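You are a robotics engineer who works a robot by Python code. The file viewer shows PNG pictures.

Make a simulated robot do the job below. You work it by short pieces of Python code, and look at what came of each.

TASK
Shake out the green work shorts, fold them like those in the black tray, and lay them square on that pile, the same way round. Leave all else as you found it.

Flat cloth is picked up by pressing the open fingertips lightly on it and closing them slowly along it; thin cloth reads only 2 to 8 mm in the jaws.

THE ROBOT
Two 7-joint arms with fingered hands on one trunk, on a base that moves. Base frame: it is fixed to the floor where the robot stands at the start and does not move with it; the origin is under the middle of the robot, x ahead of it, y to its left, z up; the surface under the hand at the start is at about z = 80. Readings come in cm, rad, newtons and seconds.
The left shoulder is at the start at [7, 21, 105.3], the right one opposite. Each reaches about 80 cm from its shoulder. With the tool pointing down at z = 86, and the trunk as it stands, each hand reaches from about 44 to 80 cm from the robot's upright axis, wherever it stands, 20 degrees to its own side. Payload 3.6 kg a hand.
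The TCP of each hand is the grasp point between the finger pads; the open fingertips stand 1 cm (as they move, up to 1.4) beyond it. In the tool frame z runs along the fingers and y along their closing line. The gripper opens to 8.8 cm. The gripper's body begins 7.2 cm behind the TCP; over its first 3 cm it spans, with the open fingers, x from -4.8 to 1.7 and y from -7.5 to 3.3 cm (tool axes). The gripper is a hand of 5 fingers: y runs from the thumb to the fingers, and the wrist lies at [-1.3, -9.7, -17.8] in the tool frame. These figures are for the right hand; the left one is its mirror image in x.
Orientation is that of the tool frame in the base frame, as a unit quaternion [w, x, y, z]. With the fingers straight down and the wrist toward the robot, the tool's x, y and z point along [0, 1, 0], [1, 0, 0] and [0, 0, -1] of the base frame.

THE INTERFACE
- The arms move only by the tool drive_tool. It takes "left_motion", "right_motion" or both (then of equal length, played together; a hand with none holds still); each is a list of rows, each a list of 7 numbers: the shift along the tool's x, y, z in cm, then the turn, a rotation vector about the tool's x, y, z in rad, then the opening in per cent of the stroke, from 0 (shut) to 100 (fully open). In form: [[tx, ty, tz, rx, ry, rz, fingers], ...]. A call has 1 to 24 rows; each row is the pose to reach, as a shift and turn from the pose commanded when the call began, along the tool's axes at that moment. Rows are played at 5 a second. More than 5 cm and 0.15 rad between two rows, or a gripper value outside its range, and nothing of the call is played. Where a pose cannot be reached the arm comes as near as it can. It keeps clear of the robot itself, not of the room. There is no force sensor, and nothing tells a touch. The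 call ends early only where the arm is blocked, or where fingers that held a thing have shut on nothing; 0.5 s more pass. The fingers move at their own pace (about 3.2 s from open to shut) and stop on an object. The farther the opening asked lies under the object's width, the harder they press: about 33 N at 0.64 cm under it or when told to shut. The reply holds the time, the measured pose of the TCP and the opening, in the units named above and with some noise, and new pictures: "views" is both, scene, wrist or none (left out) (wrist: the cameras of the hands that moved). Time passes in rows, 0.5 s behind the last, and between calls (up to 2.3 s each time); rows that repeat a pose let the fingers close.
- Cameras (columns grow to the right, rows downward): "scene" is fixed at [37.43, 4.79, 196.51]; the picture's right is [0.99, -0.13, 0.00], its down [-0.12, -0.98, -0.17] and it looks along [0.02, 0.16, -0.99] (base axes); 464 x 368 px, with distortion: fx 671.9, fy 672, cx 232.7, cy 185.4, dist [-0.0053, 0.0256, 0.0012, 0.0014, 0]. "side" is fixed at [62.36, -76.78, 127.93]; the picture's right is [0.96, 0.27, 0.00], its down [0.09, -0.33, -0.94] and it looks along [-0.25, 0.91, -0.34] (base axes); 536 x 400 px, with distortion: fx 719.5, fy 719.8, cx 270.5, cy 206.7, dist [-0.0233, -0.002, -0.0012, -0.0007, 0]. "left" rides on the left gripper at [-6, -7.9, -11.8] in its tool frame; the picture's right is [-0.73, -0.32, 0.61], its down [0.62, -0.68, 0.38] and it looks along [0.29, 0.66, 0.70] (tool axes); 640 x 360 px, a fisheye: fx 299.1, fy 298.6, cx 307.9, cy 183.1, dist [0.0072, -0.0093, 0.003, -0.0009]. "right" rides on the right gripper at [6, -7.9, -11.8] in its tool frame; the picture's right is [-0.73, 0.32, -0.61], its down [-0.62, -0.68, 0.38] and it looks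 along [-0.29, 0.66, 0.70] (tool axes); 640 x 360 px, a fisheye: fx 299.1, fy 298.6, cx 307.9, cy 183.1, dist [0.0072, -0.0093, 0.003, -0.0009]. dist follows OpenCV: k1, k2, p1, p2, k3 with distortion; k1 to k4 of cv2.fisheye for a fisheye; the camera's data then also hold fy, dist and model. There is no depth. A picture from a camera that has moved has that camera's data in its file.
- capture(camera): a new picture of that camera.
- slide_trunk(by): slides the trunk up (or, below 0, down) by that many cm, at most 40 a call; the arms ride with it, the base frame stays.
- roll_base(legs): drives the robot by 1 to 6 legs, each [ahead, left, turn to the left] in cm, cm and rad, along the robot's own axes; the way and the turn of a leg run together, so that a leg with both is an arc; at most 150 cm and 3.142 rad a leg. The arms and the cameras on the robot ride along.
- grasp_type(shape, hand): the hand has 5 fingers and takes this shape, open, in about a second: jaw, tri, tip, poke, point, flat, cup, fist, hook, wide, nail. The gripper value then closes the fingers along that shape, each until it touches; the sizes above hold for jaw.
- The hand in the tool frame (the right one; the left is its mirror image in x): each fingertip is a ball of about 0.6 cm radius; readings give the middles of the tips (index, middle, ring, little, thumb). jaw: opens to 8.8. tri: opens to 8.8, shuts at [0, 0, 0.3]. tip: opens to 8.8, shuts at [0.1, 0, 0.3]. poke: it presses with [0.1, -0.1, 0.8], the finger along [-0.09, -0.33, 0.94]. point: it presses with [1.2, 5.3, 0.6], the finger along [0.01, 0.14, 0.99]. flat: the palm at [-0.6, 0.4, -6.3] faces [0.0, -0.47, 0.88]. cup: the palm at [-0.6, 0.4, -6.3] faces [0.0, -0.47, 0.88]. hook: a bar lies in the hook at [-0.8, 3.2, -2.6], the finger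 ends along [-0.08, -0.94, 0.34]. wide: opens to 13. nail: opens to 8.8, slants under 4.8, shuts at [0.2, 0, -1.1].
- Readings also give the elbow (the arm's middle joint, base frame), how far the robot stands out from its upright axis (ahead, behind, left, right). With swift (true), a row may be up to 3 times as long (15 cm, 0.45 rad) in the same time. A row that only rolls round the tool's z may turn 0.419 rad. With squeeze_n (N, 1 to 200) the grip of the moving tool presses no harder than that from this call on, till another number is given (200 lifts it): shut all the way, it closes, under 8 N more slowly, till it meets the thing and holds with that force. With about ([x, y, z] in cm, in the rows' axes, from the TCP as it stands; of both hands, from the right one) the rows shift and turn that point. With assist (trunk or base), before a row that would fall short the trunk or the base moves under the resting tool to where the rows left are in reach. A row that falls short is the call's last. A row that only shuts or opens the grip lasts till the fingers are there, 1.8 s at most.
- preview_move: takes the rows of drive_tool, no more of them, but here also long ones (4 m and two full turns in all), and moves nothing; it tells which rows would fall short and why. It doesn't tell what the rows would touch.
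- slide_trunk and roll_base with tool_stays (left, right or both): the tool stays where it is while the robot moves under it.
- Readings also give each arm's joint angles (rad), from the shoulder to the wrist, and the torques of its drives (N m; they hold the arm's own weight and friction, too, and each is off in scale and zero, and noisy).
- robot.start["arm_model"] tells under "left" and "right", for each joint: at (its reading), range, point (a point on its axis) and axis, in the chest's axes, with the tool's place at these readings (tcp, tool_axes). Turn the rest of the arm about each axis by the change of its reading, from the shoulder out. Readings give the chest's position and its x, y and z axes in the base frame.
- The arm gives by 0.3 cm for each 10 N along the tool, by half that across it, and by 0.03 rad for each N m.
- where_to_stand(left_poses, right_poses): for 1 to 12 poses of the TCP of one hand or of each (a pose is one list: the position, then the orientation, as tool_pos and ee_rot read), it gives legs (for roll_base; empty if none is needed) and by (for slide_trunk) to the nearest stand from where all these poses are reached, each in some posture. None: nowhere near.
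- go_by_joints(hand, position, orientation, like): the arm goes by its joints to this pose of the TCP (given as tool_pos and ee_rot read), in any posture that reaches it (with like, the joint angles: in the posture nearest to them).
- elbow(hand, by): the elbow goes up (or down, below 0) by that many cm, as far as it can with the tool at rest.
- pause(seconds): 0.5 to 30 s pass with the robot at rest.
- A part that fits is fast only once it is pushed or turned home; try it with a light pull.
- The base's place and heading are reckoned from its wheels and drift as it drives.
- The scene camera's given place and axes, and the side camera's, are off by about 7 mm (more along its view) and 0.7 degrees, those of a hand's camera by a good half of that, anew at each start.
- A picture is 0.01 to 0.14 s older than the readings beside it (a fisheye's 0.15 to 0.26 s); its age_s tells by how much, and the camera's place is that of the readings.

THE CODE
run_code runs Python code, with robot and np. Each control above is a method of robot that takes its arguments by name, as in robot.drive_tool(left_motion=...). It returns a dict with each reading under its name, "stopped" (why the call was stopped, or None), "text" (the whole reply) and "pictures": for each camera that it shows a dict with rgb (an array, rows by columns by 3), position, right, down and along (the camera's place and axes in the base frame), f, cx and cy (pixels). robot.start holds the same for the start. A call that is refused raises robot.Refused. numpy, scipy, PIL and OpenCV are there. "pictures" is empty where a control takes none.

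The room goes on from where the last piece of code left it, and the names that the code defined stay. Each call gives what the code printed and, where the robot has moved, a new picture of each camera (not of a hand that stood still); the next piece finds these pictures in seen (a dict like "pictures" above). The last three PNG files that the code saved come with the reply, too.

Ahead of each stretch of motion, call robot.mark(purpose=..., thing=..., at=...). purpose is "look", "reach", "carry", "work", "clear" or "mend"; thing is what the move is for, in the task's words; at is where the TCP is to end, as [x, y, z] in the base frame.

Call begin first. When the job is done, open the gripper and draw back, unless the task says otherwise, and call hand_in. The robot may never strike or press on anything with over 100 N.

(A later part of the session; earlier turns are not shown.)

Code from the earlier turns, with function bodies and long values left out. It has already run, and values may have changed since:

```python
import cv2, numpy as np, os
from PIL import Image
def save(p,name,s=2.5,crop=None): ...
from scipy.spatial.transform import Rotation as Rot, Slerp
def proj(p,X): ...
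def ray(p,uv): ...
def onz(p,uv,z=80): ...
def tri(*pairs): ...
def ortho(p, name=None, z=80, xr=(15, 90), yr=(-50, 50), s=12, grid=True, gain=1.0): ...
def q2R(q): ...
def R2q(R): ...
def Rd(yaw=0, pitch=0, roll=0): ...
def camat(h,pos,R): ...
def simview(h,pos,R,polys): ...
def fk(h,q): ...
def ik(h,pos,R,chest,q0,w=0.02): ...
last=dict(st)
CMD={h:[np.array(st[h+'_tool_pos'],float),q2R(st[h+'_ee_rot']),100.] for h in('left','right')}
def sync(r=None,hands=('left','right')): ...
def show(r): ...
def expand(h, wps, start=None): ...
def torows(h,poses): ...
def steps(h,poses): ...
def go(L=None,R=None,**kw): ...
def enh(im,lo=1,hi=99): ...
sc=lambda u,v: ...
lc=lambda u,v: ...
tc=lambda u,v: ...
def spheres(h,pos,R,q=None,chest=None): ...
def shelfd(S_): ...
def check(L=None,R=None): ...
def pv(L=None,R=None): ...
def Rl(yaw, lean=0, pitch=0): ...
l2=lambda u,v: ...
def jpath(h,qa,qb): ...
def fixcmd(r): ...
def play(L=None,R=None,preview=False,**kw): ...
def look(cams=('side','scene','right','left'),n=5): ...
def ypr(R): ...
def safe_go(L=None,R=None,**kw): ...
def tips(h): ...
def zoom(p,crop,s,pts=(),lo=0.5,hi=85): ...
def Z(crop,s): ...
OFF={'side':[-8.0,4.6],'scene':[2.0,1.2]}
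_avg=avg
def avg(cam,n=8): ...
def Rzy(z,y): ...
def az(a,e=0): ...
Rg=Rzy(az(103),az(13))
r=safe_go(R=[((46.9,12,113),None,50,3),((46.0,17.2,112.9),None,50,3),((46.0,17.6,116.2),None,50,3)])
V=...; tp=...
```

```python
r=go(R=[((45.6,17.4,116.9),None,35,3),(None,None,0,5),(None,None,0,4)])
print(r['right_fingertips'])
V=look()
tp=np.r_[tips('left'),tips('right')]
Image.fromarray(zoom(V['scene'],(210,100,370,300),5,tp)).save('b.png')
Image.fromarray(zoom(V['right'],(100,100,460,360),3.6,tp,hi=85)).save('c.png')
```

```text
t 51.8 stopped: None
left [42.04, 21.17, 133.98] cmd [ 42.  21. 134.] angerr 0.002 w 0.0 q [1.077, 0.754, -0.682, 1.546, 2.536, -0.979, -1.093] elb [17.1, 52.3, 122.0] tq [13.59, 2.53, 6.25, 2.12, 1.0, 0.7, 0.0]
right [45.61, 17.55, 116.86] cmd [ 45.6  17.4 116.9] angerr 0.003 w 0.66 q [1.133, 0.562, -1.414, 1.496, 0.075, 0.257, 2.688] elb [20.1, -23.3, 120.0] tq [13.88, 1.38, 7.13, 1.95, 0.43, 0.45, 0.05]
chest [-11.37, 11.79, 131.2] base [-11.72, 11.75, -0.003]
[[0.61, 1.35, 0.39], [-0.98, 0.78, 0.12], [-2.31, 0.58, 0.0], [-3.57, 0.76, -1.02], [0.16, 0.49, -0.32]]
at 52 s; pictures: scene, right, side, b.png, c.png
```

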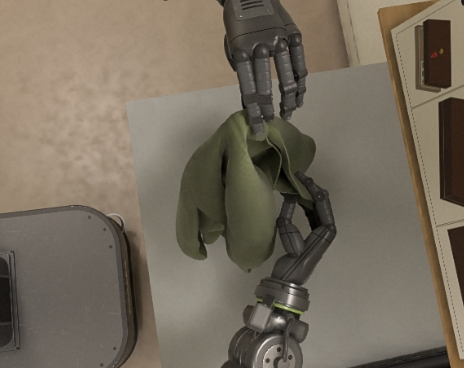

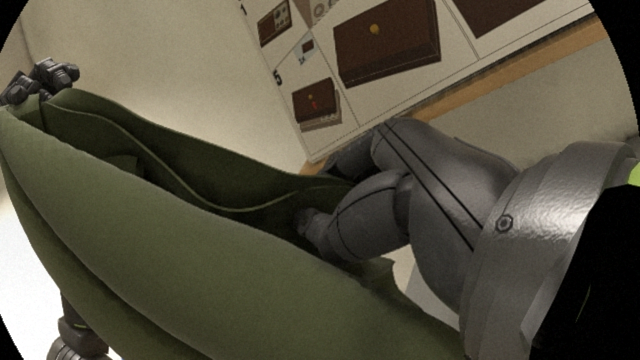

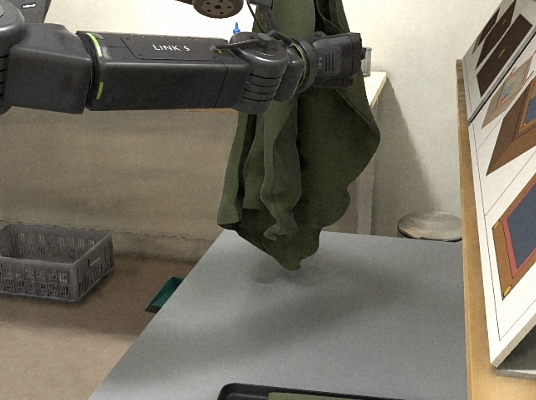

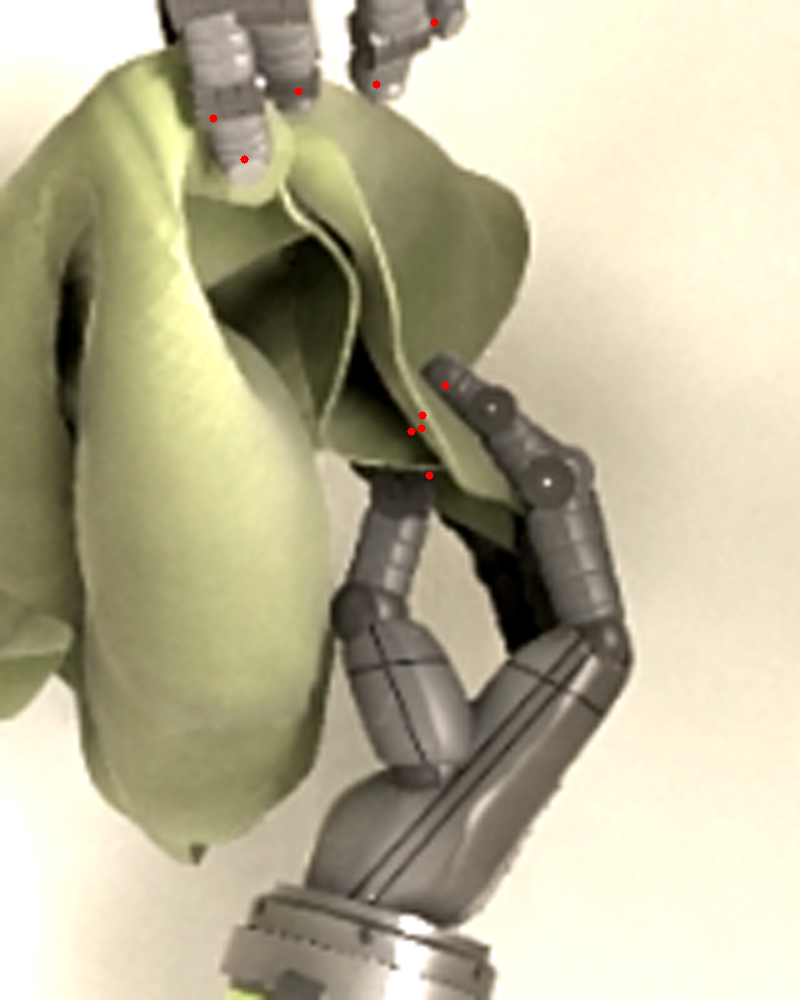

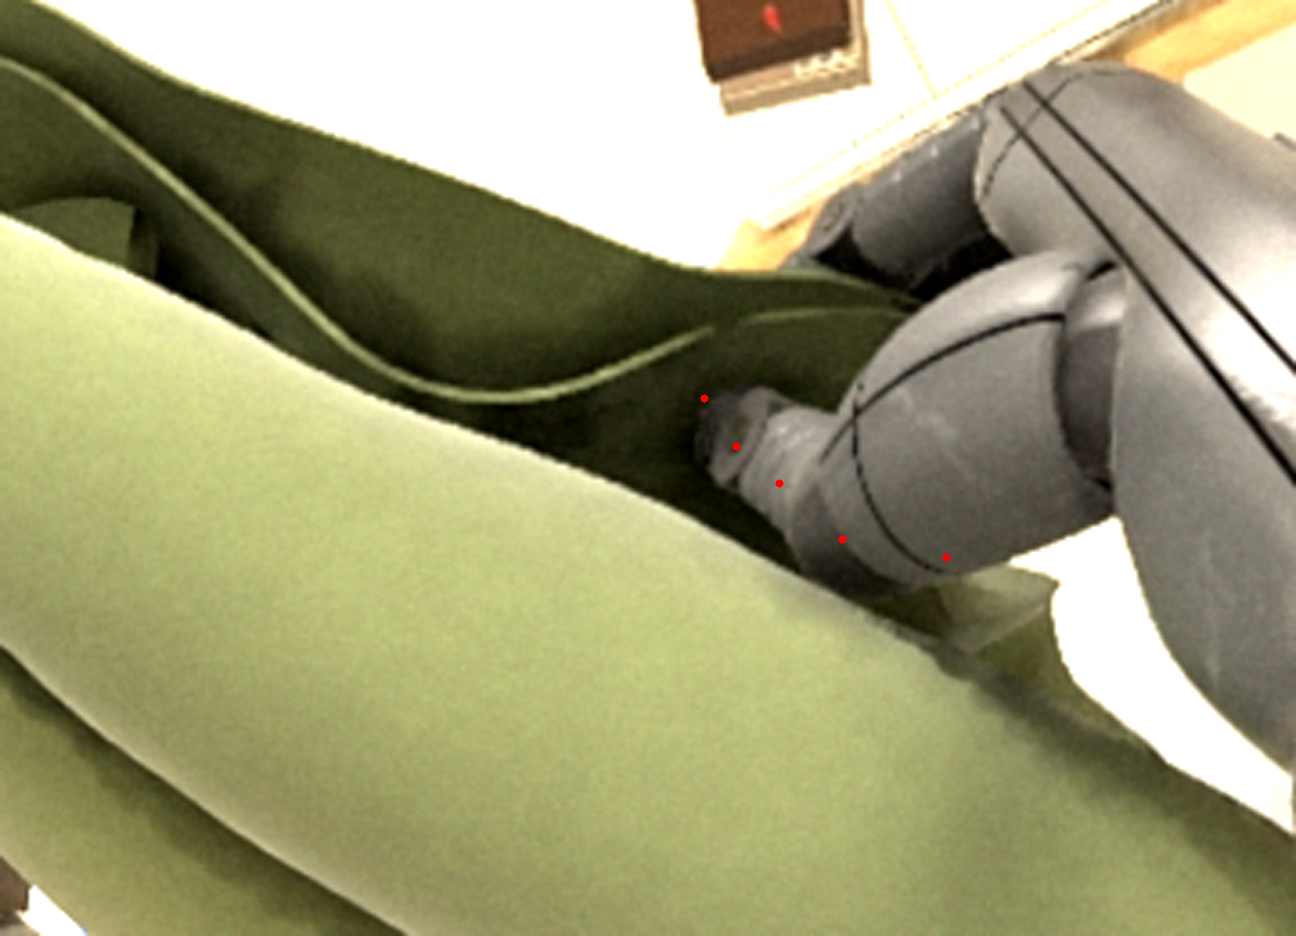

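```python
Ra=CMD['right'][1]; Rb=Rd(15,40)
def mix(A,B,a): return A@Rot.from_rotvec(Rot.from_matrix(A.T@B).as_rotvec()*a).as_matrix()
wr=[((45,8,123),mix(Ra,Rb,.35),0,5),((44.5,5,134),mix(Ra,Rb,.7),0,5),((44,9,143),Rb,0,5)]
La=CMD['left'][1]; Lb=Rd(-75,45,0)
wl=[((42,23,133),mix(La,Lb,.3),0,5),((42,24,130),mix(La,Lb,.6),0,5),((42,21,128),Lb,0,5)]
l=expand('left',wl); rr=expand('right',wr); print([round(np.linalg.norm(a[0]-b[0]),1) for a,b in zip(l,rr)])
robot.mark(purpose='work',thing='green work shorts (hang from the waistband corner)',at=[44,9,143])
r=safe_go(wl,wr)
if r:
    V=look()
    Image.fromarray(zoom(V['scene'],(140,20,440,320),3.4)).save('a.png')
    Image.fromarray(zoom(V['right'],(0,0,640,360),2)).save('b.png')
    Image.fromarray(zoom(V['left'],(0,0,640,360),2)).save('c.png')
```

```text
[np.float64(17.1), np.float64(16.8), np.float64(16.9), np.float64(17.4), np.float64(18.3), np.float64(17.6), np.float64(17.4), np.float64(17.7), np.float64(18.4), np.float64(19.6), np.float64(18.8), np.float64(18.4), np.float64(18.3), np.float64(18.6), np.float64(19.3)]
left shelf [13.2, 13.4, 13.7, 13.8, 13.9, 13.9, 13.9, 13.9, 13.9, 13.8, 13.8, 13.9, 13.9, 13.9, 13.9] body over table 48.2 ikerr 0.00
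right shelf [9.2, 9.3, 9.6, 9.8, 10.1, 10.3, 10.4, 10.6, 10.8, 11.1, 11.3, 11.5, 11.7, 12.0, 12.3] body over table 32.8 ikerr 0.00
arm-arm [13.6, 14.3, 15.2, 16.4, 16.7, 15.2, 14.2, 13.8, 14.0, 14.8, 13.7, 12.5, 11.7, 11.3, 11.5]
{'left': (15, (np.float64(0.72), 0.026)), 'right': (15, (np.float64(2.28), 0.117))}
every row is in reach
left fingertips at the last pose, as now bent (base frame): [[41.8, 19.6, 128.6], [42.6, 21.6, 127.8], [44.1, 21.8, 127.9], [45.2, 22.7, 128.7], [41.1, 20.7, 128.4]]
right fingertips at the last pose, as now bent (base frame): [[45.0, 9.9, 143.6], [44.8, 8.3, 143.4], [44.9, 7.0, 143.3], [44.8, 5.6, 144.2], [44.1, 9.3, 143.6]]
t 55.7 stopped: None
left [42.04, 21.13, 128.37] cmd [ 42.  21. 128.] angerr 0.011 w 0.0 q [1.073, 0.866, -0.78, 1.721, 2.217, -0.836, -0.827] elb [15.1, 54.7, 122.9] tq [7.32, 5.79, 2.85, 0.33, -0.68, -0.63, -0.16]
right [43.97, 9.4, 142.68] cmd [ 44.   9. 143.] angerr 0.007 w 0.01 q [2.709, 0.422, -2.262, 1.962, 0.949, -0.716, 1.765] elb [8.9, -19.9, 156.8] tq [14.3, 2.73, 5.65, -9.67, -1.44, -1.22, 0.17]
chest [-11.46, 11.83, 131.31] base [-11.73, 11.75, -0.003]
at 57 s; pictures: scene, right, left, side, a.png, b.png, c.png
```

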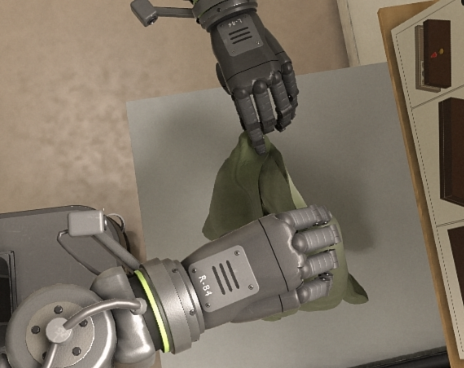

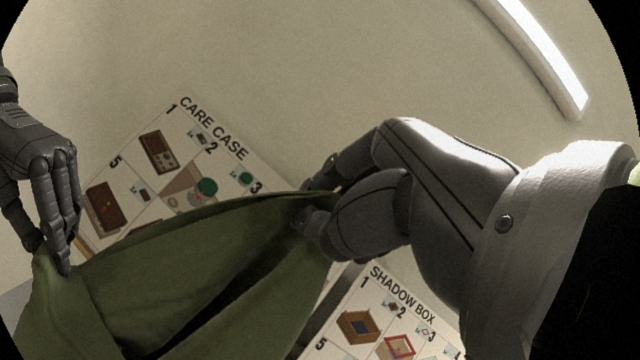

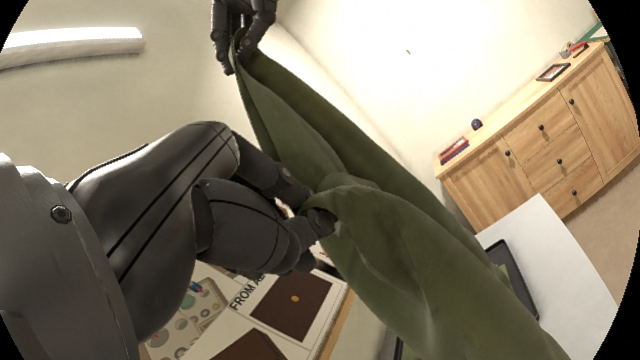

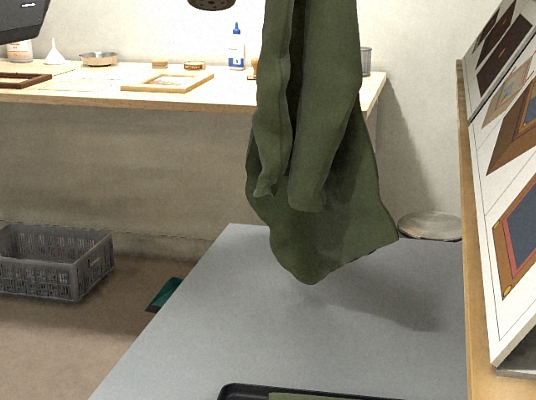

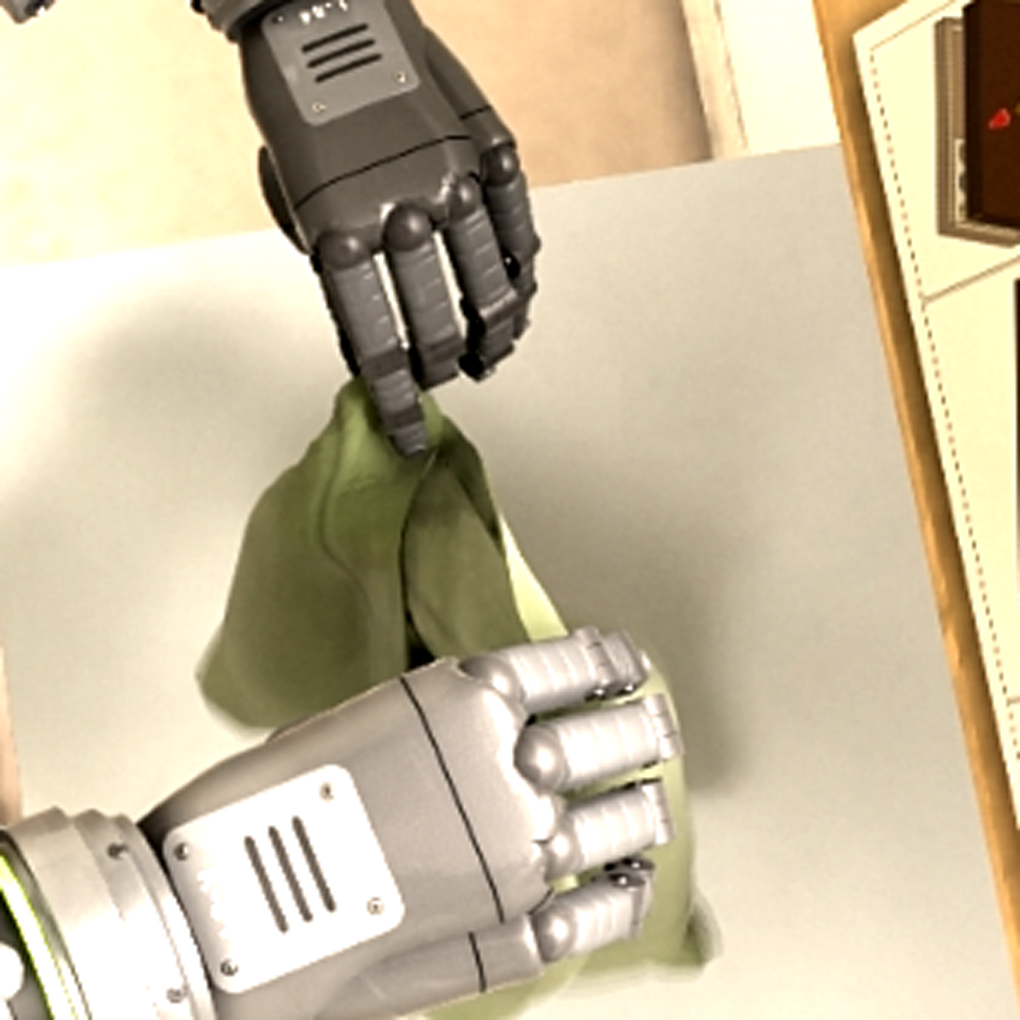

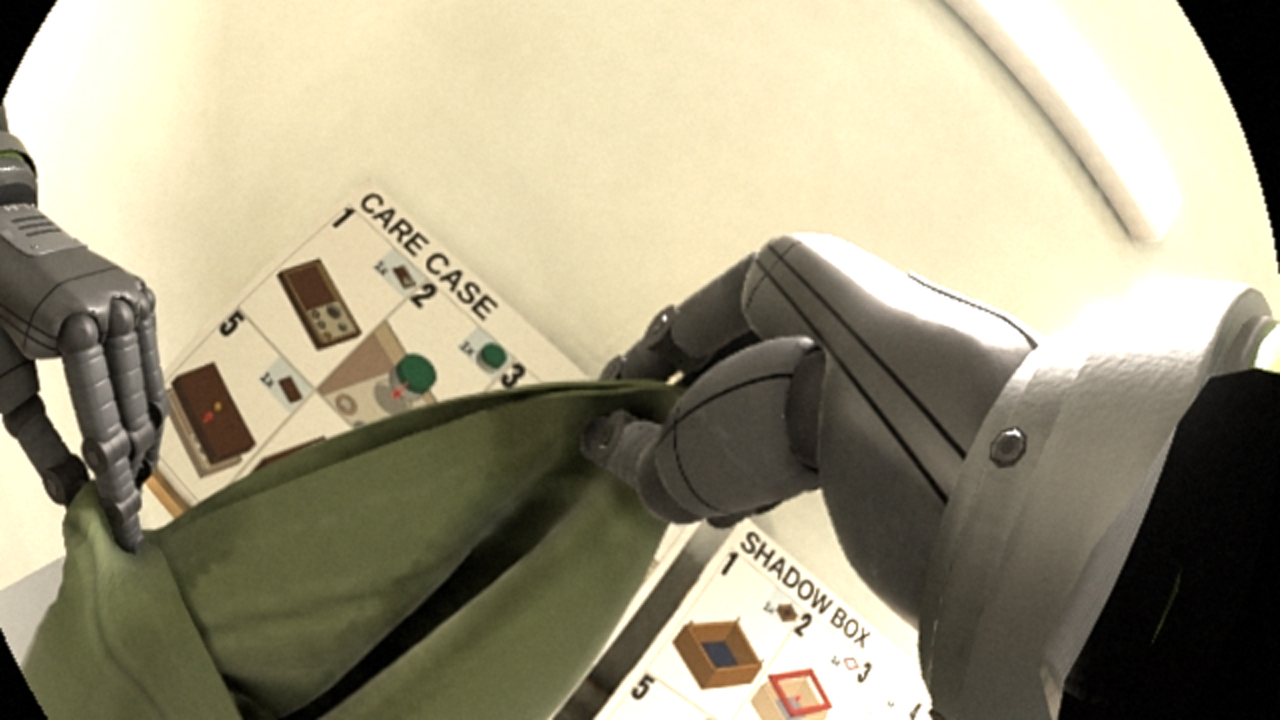

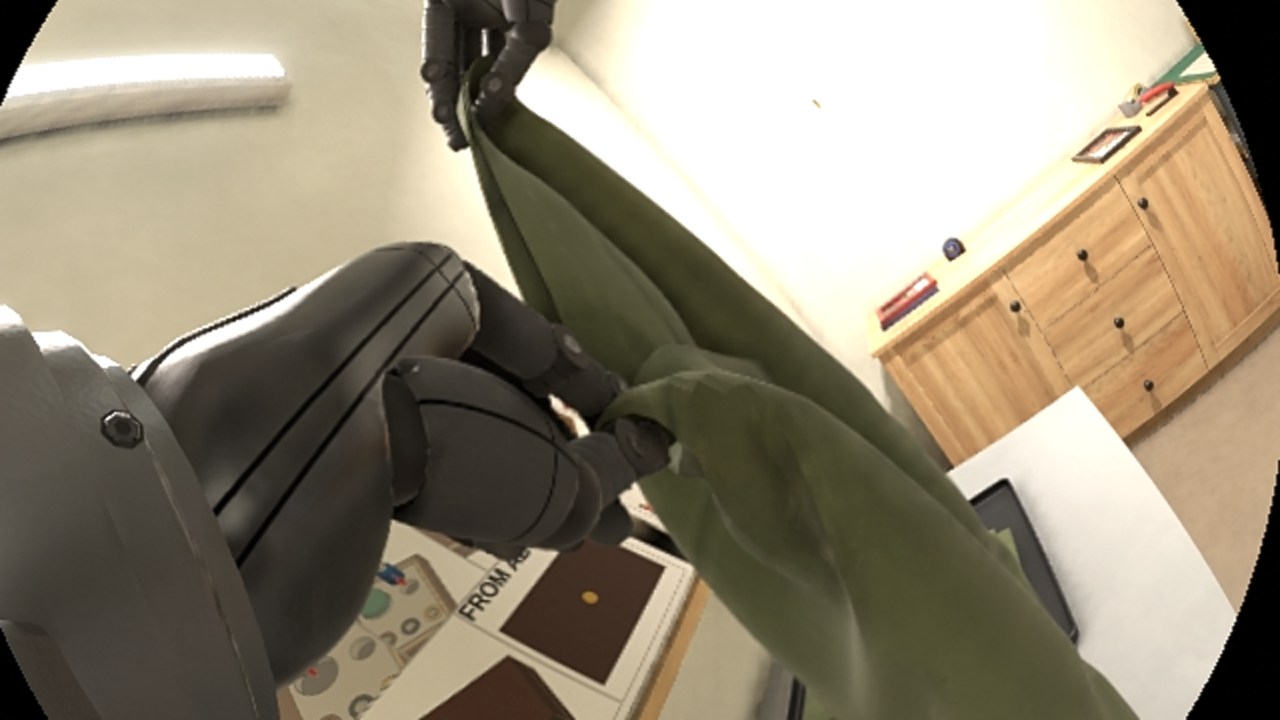

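```python
Lg=Rzy(az(-85),az(5))
robot.mark(purpose='reach',thing='green work shorts (other waistband corner)',at=[42,29,112])
wl=[((42,18.5,127),None,10,2),(None,None,50,5),((42,28,123),mix(CMD['left'][1],Lg,.4),55,5),((42,29,113),Lg,60,7)]
r=safe_go(wl)
if r:
    robot.pause(seconds=1.0)
    V=look()
    Image.fromarray(zoom(V['scene'],(140,60,440,360),3.4)).save('a.png')
    Image.fromarray(zoom(V['side'],(180,0,480,330),3.2)).save('b.png')
    Image.fromarray(zoom(V['left'],(0,0,640,360),2.2)).save('c.png')
```

```text
left shelf [13.9, 13.9, 13.9, 13.9, 13.9, 13.9, 13.9, 13.3, 12.8, 12.3, 12.0, 11.7, 11.6, 11.6, 11.7, 11.9, 12.3, 12.7, 12.9] body over table 26.2 ikerr 0.00
arm-arm [11.0, 10.6, 10.6, 10.6, 10.6, 10.6, 10.6, 12.5, 14.6, 16.8, 19.2, 21.5, 23.0, 24.6, 26.2, 27.9, 29.6, 31.4, 32.6]
{'left': (19, (np.float64(2.06), 0.142))}
every row is in reach
left fingertips at the last pose, as now bent (base frame): [[43.7, 28.6, 113.5], [41.1, 29.3, 112.2], [41.8, 29.0, 110.7], [41.9, 30.1, 109.4], [42.5, 29.2, 113.8]]
t 63.6 stopped: None
left [42.0, 29.06, 113.07] cmd [ 42.  29. 113.] angerr 0.005 w 5.27 q [0.281, 0.916, -0.471, 1.768, 2.471, -0.4, 0.038] elb [3.3, 56.3, 113.1] tq [8.18, 6.61, 4.68, 2.95, 0.2, 0.11, -0.04]
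right [43.99, 9.23, 142.96] cmd [ 44.   9. 143.] angerr 0.005 w 0.01 q [2.709, 0.429, -2.264, 1.958, 0.948, -0.709, 1.763] elb [8.8, -20.1, 156.7] tq [10.32, 0.37, 5.1, -6.34, -0.55, -0.14, 0.14]
chest [-11.51, 11.83, 131.34] base [-11.72, 11.75, -0.003]
at 66 s; pictures: scene, left, side, a.png, b.png, c.png
```

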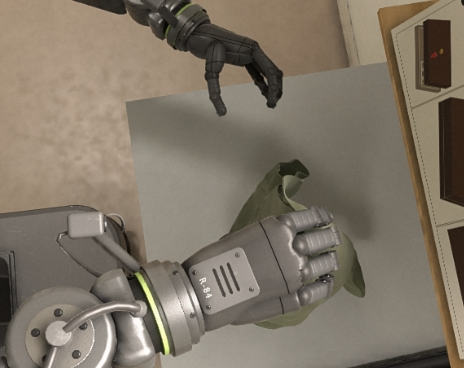

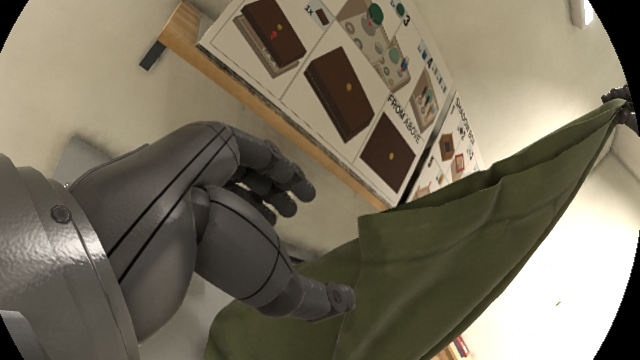

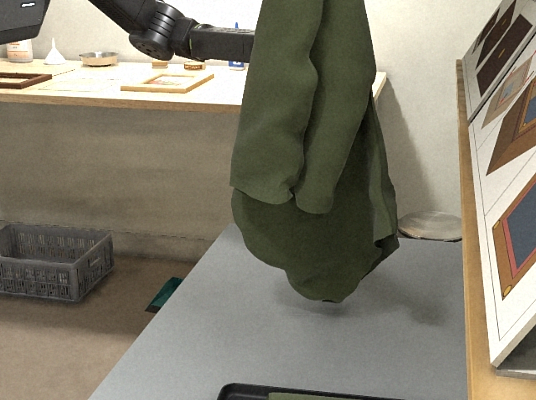

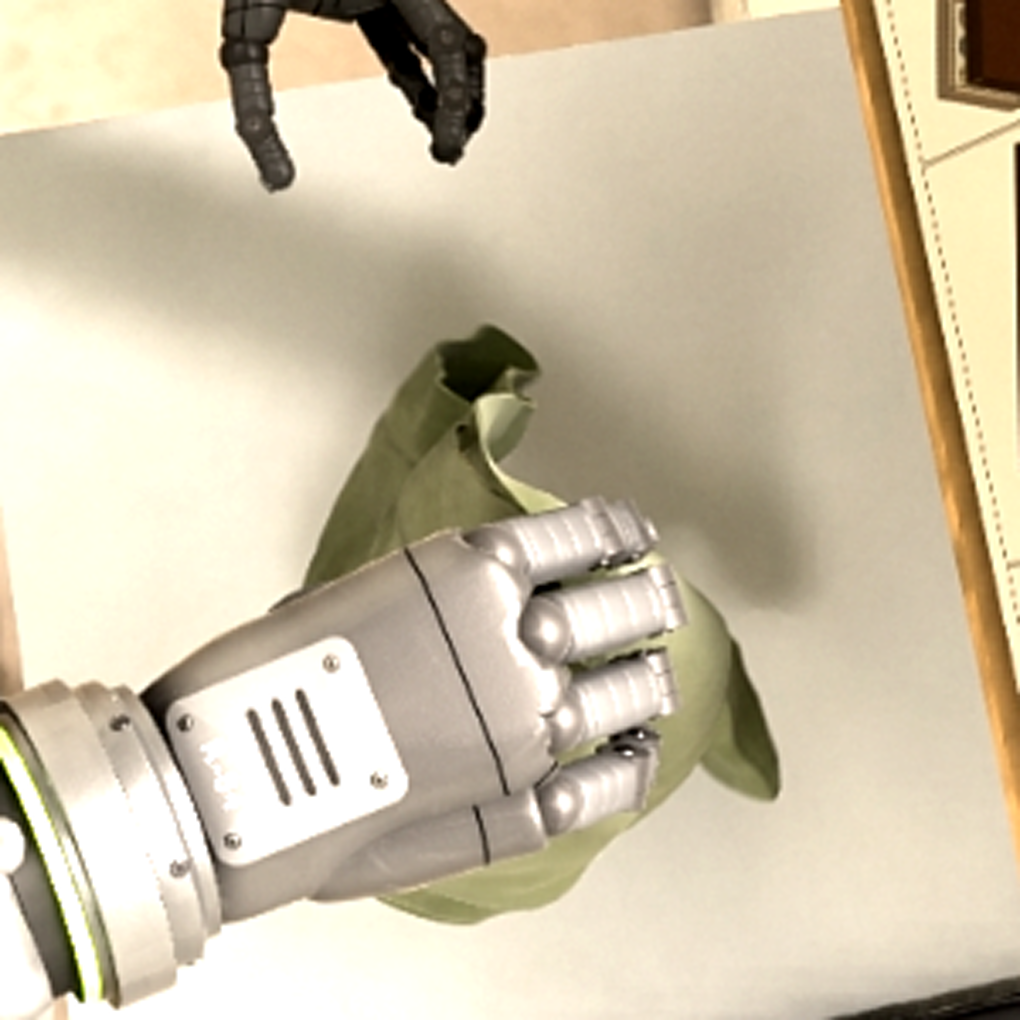

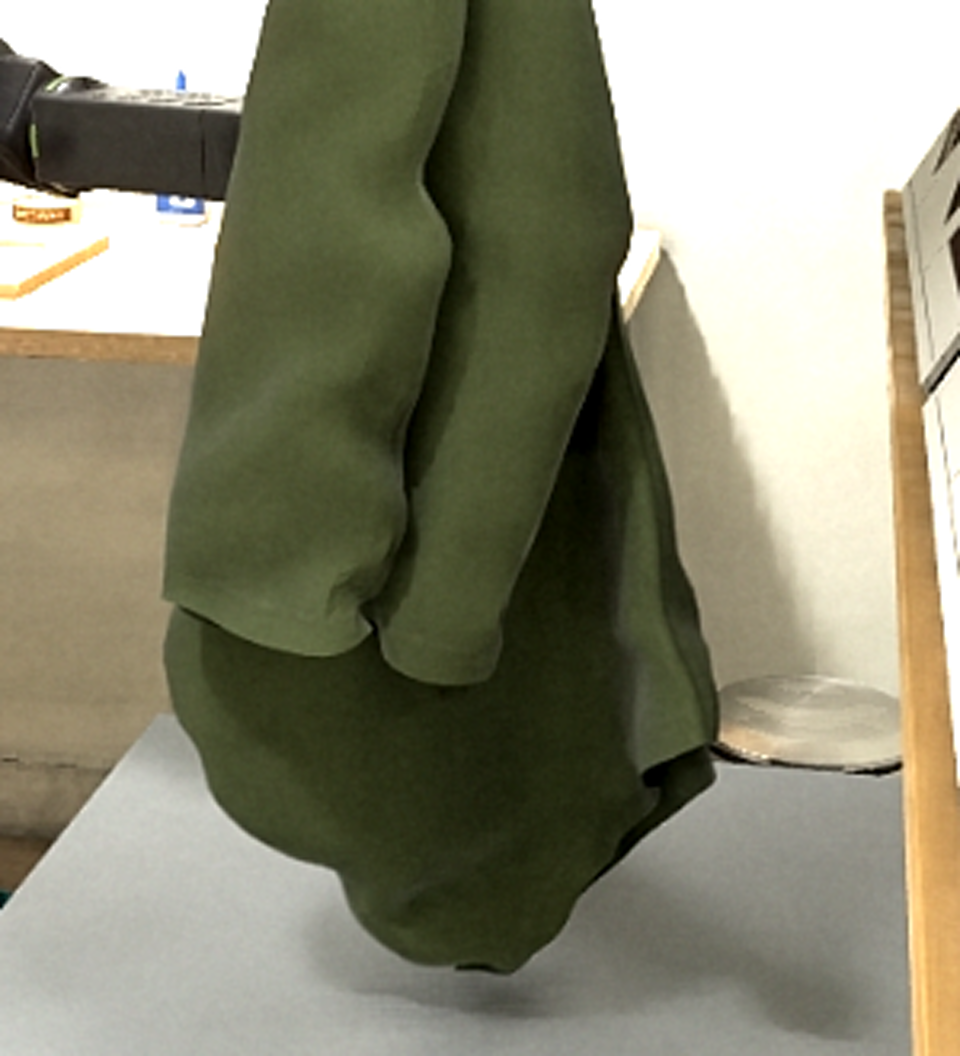

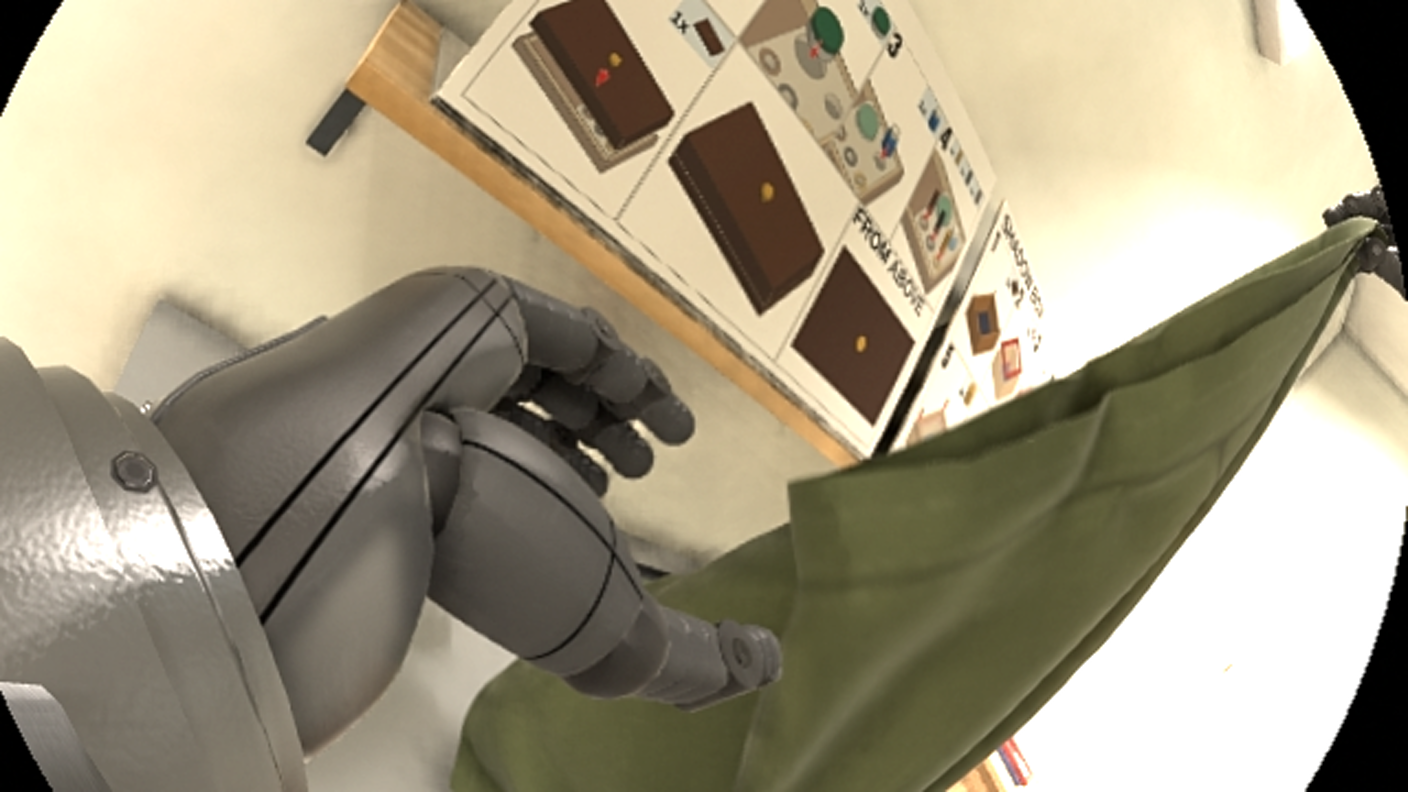

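```python
tp=np.r_[tips('left'),tips('right')]
print(proj(V['left'],tp).round(1))
zs=Z((140,60),3.4); zl=Z((0,0),2.2)
print('corner',tri((V['scene'],zs(487,326)),(V['left'],zl(790,483))))
print('kink',tri((V['scene'],zs(474,405)),(V['left'],zl(1110,393))))
Image.fromarray(zoom(V['scene'],(240,80,340,220),7,tp)).save('a.png')
Image.fromarray(zoom(V['left'],(260,140,560,360),4.5,tp,hi=60)).save('b.png')
```

```text
[[305.2 191.6]
 [287.9 207.5]
 [266.9 220.8]
 [240.7 223.2]
 [342.3 295.9]
 [606.3  96. ]
 [606.  109.2]
 [604.9 116.5]
 [607.9 120.7]
 [611.4 103.8]]
corner (array([ 46.02,  22.07, 113.54]), [0.39, 0.39])
kink (array([ 43.88,  17.07, 124.73]), [0.07, 0.07])
at 66 s; pictures: a.png, b.png
```

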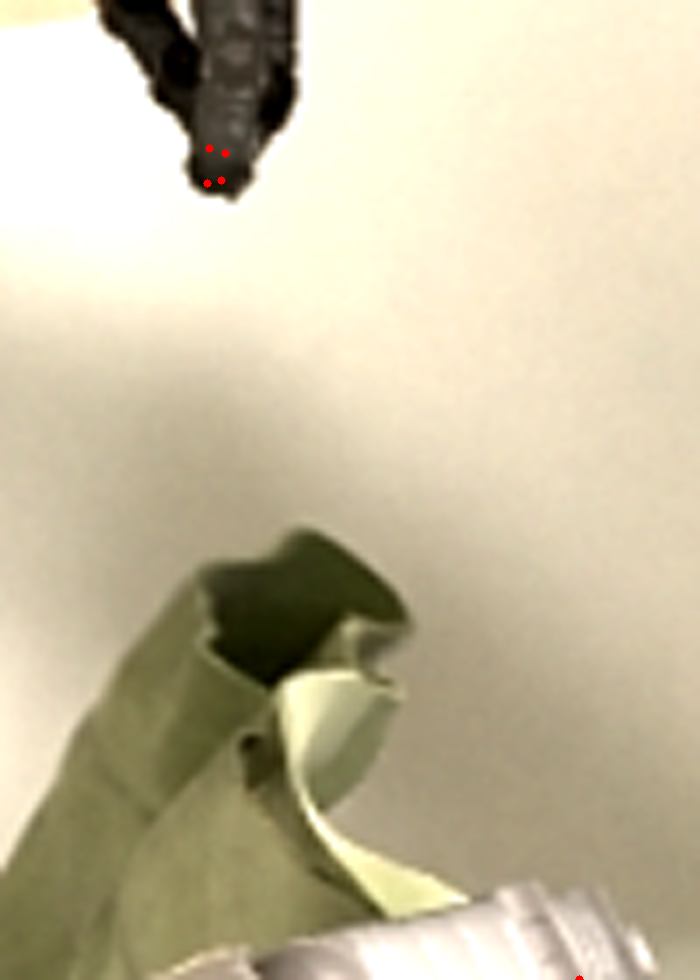

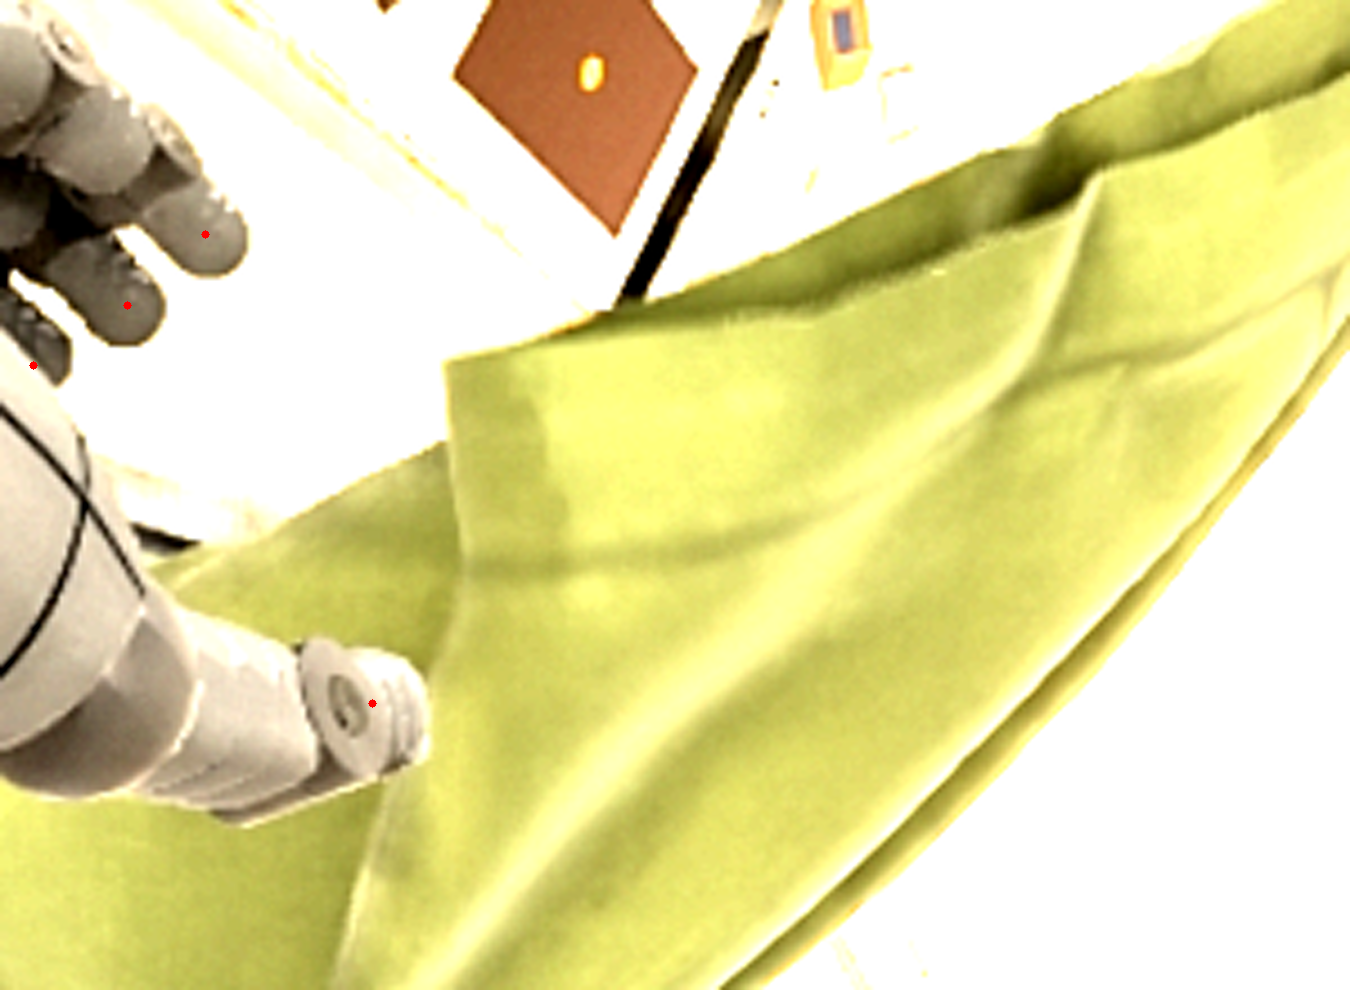

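```python
Lg2=Rzy(az(-115,-15),az(-25))
zax=Lg2[:,2]; G=np.array([44.9,19.6,114.3])
robot.mark(purpose='reach',thing='green work shorts (other waistband corner)',at=G.tolist())
r=safe_go(L=[(G-6*zax,Lg2,72,5),(G,None,72,4)])
if r:
    V=look(('scene','left','side'))
    tp=np.r_[tips('left'),tips('right')]
    Image.fromarray(zoom(V['scene'],(230,90,350,230),7,tp)).save('a.png')
    Image.fromarray(zoom(V['left'],(200,100,560,360),3.8,tp,hi=70)).save('b.png')
```

```text
left shelf [11.8, 10.3, 8.8, 7.4, 6.1, 6.7, 7.4, 8.0, 8.7] body over table 27.6 ikerr 0.00
arm-arm [31.9, 31.1, 30.1, 29.3, 28.6, 28.0, 27.6, 27.2, 26.5]
{'left': (9, (np.float64(1.5), 0.117))}
every row is in reach
left fingertips at the last pose, as now bent (base frame): [[47.6, 17.9, 114.8], [47.7, 18.2, 113.2], [48.0, 18.9, 112.0], [48.9, 19.9, 111.1], [41.8, 20.8, 114.2]]
t 68.2 stopped: None
left [44.85, 19.65, 114.29] cmd [ 44.9  19.6 114.3] angerr 0.003 w 6.41 q [0.852, 0.663, -0.803, 1.358, 2.203, -0.948, 0.138] elb [15.8, 49.9, 116.1] tq [12.36, 2.77, 5.05, 2.53, 0.62, 0.24, -0.11]
right [43.97, 9.18, 142.96] cmd [ 44.   9. 143.] angerr 0.005 w 0.01 q [2.71, 0.429, -2.264, 1.962, 0.948, -0.71, 1.763] elb [8.81, -20.1, 156.8] tq [9.82, 0.45, 5.04, -6.2, -0.58, -0.07, 0.13]
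chest [-11.46, 11.78, 131.34] base [-11.72, 11.75, -0.003]
at 69 s; pictures: scene, left, side, a.png, b.png
```

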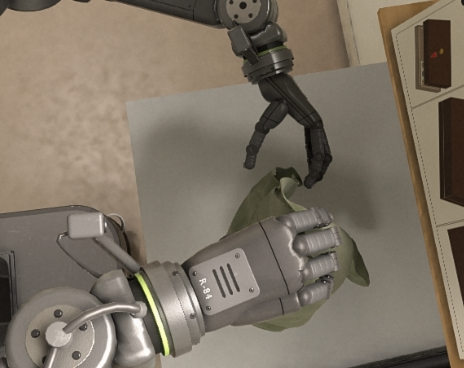

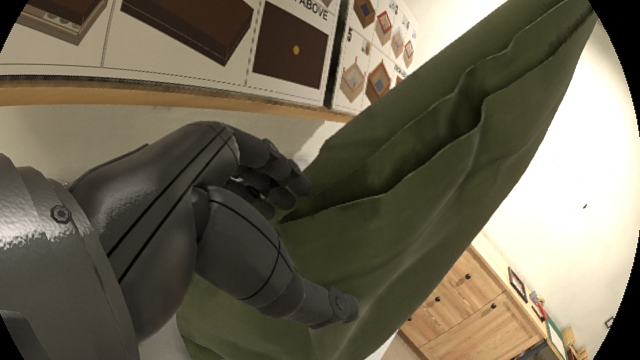

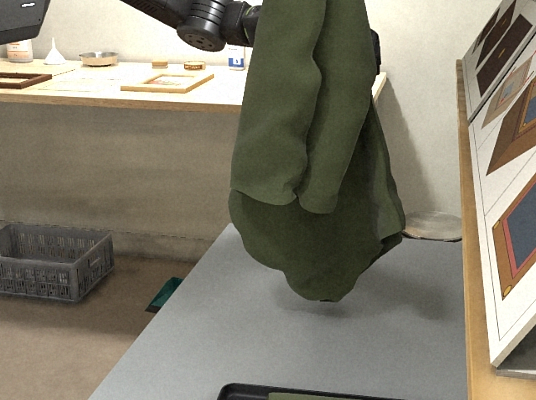

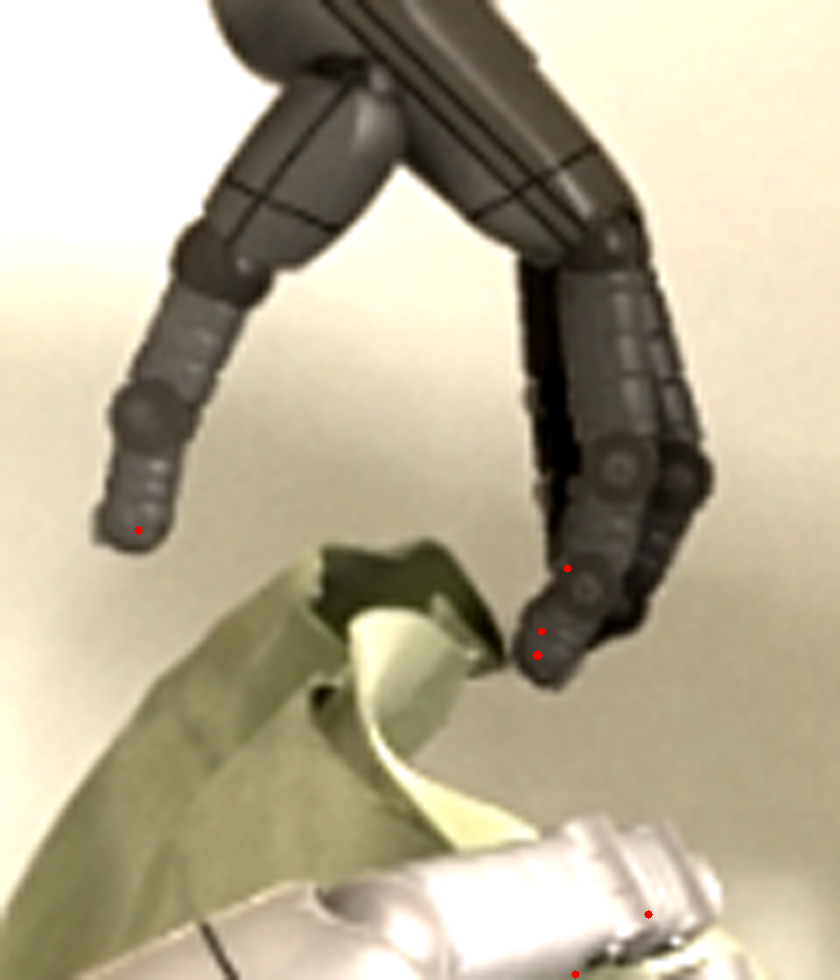

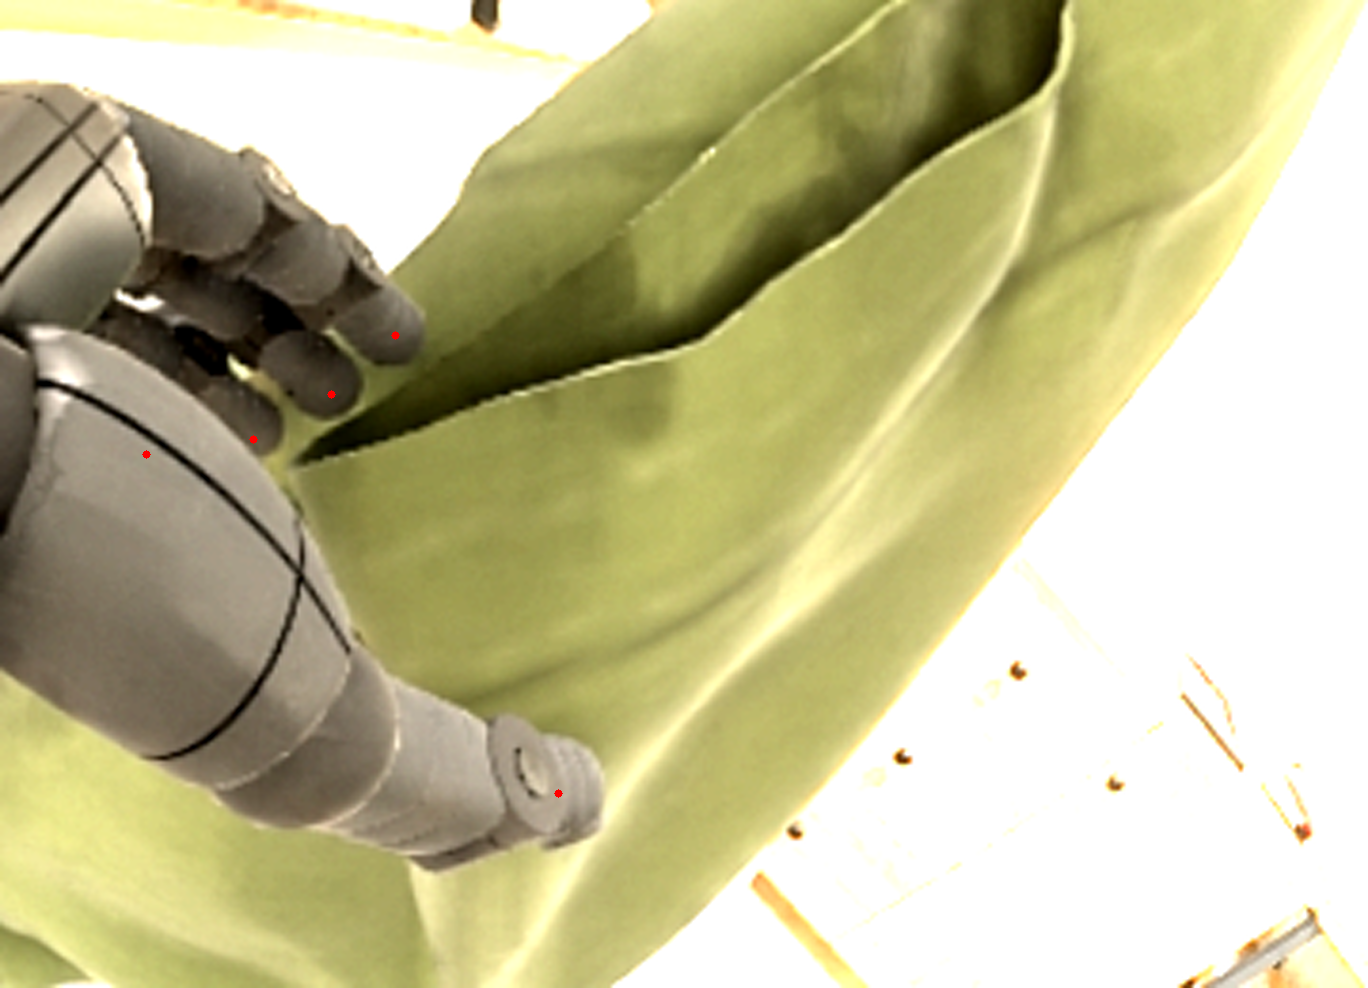

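```python
zs=Z((230,90),7); zl=Z((200,100),3.8)
for s_ in [(503,665),(430,542),(320,548)]: print(s_,tri((V['scene'],zs(*s_)),(V['left'],zl(297,465))))
print('bend',tri((V['scene'],zs(320,550)),(V['left'],zl(700,345))),tri((V['scene'],zs(312,610)),(V['left'],zl(700,345))))
print('far strand',tri((V['scene'],zs(432,600)),(V['left'],zl(712,152))),tri((V['scene'],zs(478,655)),(V['left'],zl(712,152))))
print('kink',tri((V['scene'],zs(352,625)),(V['left'],zl(1058,80))))
V2=look(('scene','left'),3)
Image.fromarray(zoom(V2['scene'],(230,90,350,230),7,tp)).save('a.png')
```

```text
(503, 665) (array([ 47.75,  18.13, 111.96]), [0.06, 0.06])
(430, 542) (array([ 46.69,  20.27, 113.71]), [0.2, 0.2])
(320, 548) (array([ 45.56,  20.63, 114.1 ]), [1.11, 1.11])
bend (array([ 44.14,  19.38, 118.72]), [0.05, 0.05]) (array([ 44.1 ,  18.47, 118.39]), [0.25, 0.25])
far strand (array([ 45.82,  18.08, 120.19]), [0.14, 0.14]) (array([ 46.3 ,  17.05, 119.99]), [0.03, 0.03])
kink (array([ 43.69,  17.13, 123.84]), [0.29, 0.29])
at 70 s; pictures: a.png
```

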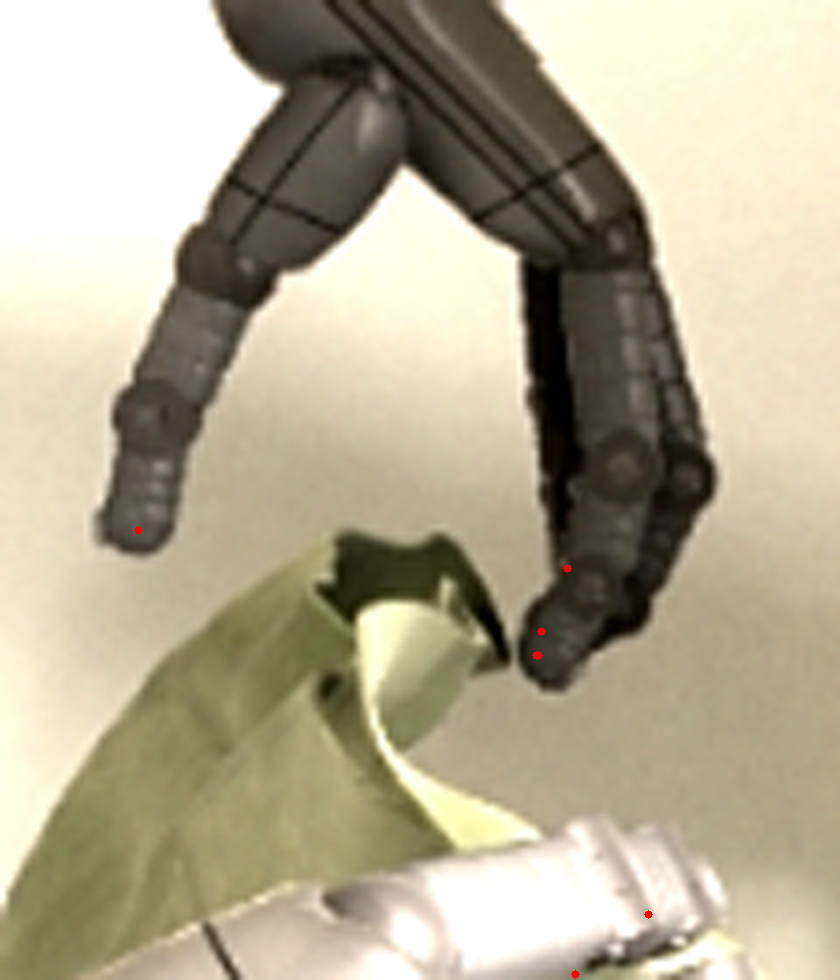

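```python
Lg3=Rzy(az(-128,-18),az(-38))
r=safe_go(L=[((45.9,19.4,113.8),None,88,3),((46.0,17.6,113.3),mix(Lg2,Lg3,.6),88,2),((45.2,17.0,112.9),Lg3,88,2)])
if r:
    V=look(('scene','left'))
    tp=np.r_[tips('left'),tips('right')]
    Image.fromarray(zoom(V['scene'],(230,90,350,230),7,tp)).save('a.png')
    Image.fromarray(zoom(V['left'],(200,100,560,360),3.8,tp,hi=70)).save('b.png')
```

```text
left shelf [8.4, 8.0, 7.7, 7.5, 7.3, 7.0, 6.6] body over table 29.3 ikerr 0.00
arm-arm [26.5, 26.6, 26.7, 26.1, 25.6, 25.4, 25.2]
{'left': (7, (np.float64(0.94), 0.07))}
every row is in reach
left fingertips at the last pose, as now bent (base frame): [[47.8, 14.4, 113.3], [48.0, 14.7, 111.9], [48.6, 15.3, 110.7], [49.6, 16.4, 109.8], [42.0, 19.2, 112.8]]
t 72.4 stopped: None
left [45.22, 17.05, 112.9] cmd [ 45.2  17.  112.9] angerr 0.003 w 7.83 q [0.977, 0.478, -0.846, 1.059, 2.196, -1.229, -0.033] elb [19.7, 44.9, 117.2] tq [14.09, 2.41, 4.55, 3.47, 0.67, 0.24, -0.02]
right [44.01, 9.15, 142.95] cmd [ 44.   9. 143.] angerr 0.005 w 0.01 q [2.71, 0.429, -2.264, 1.962, 0.948, -0.71, 1.763] elb [8.81, -20.1, 156.8] tq [10.32, 0.46, 5.28, -5.78, -0.53, -0.07, 0.09]
chest [-11.41, 11.76, 131.34] base [-11.73, 11.75, -0.003]
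at 73 s; pictures: scene, left, side, a.png, b.png
```

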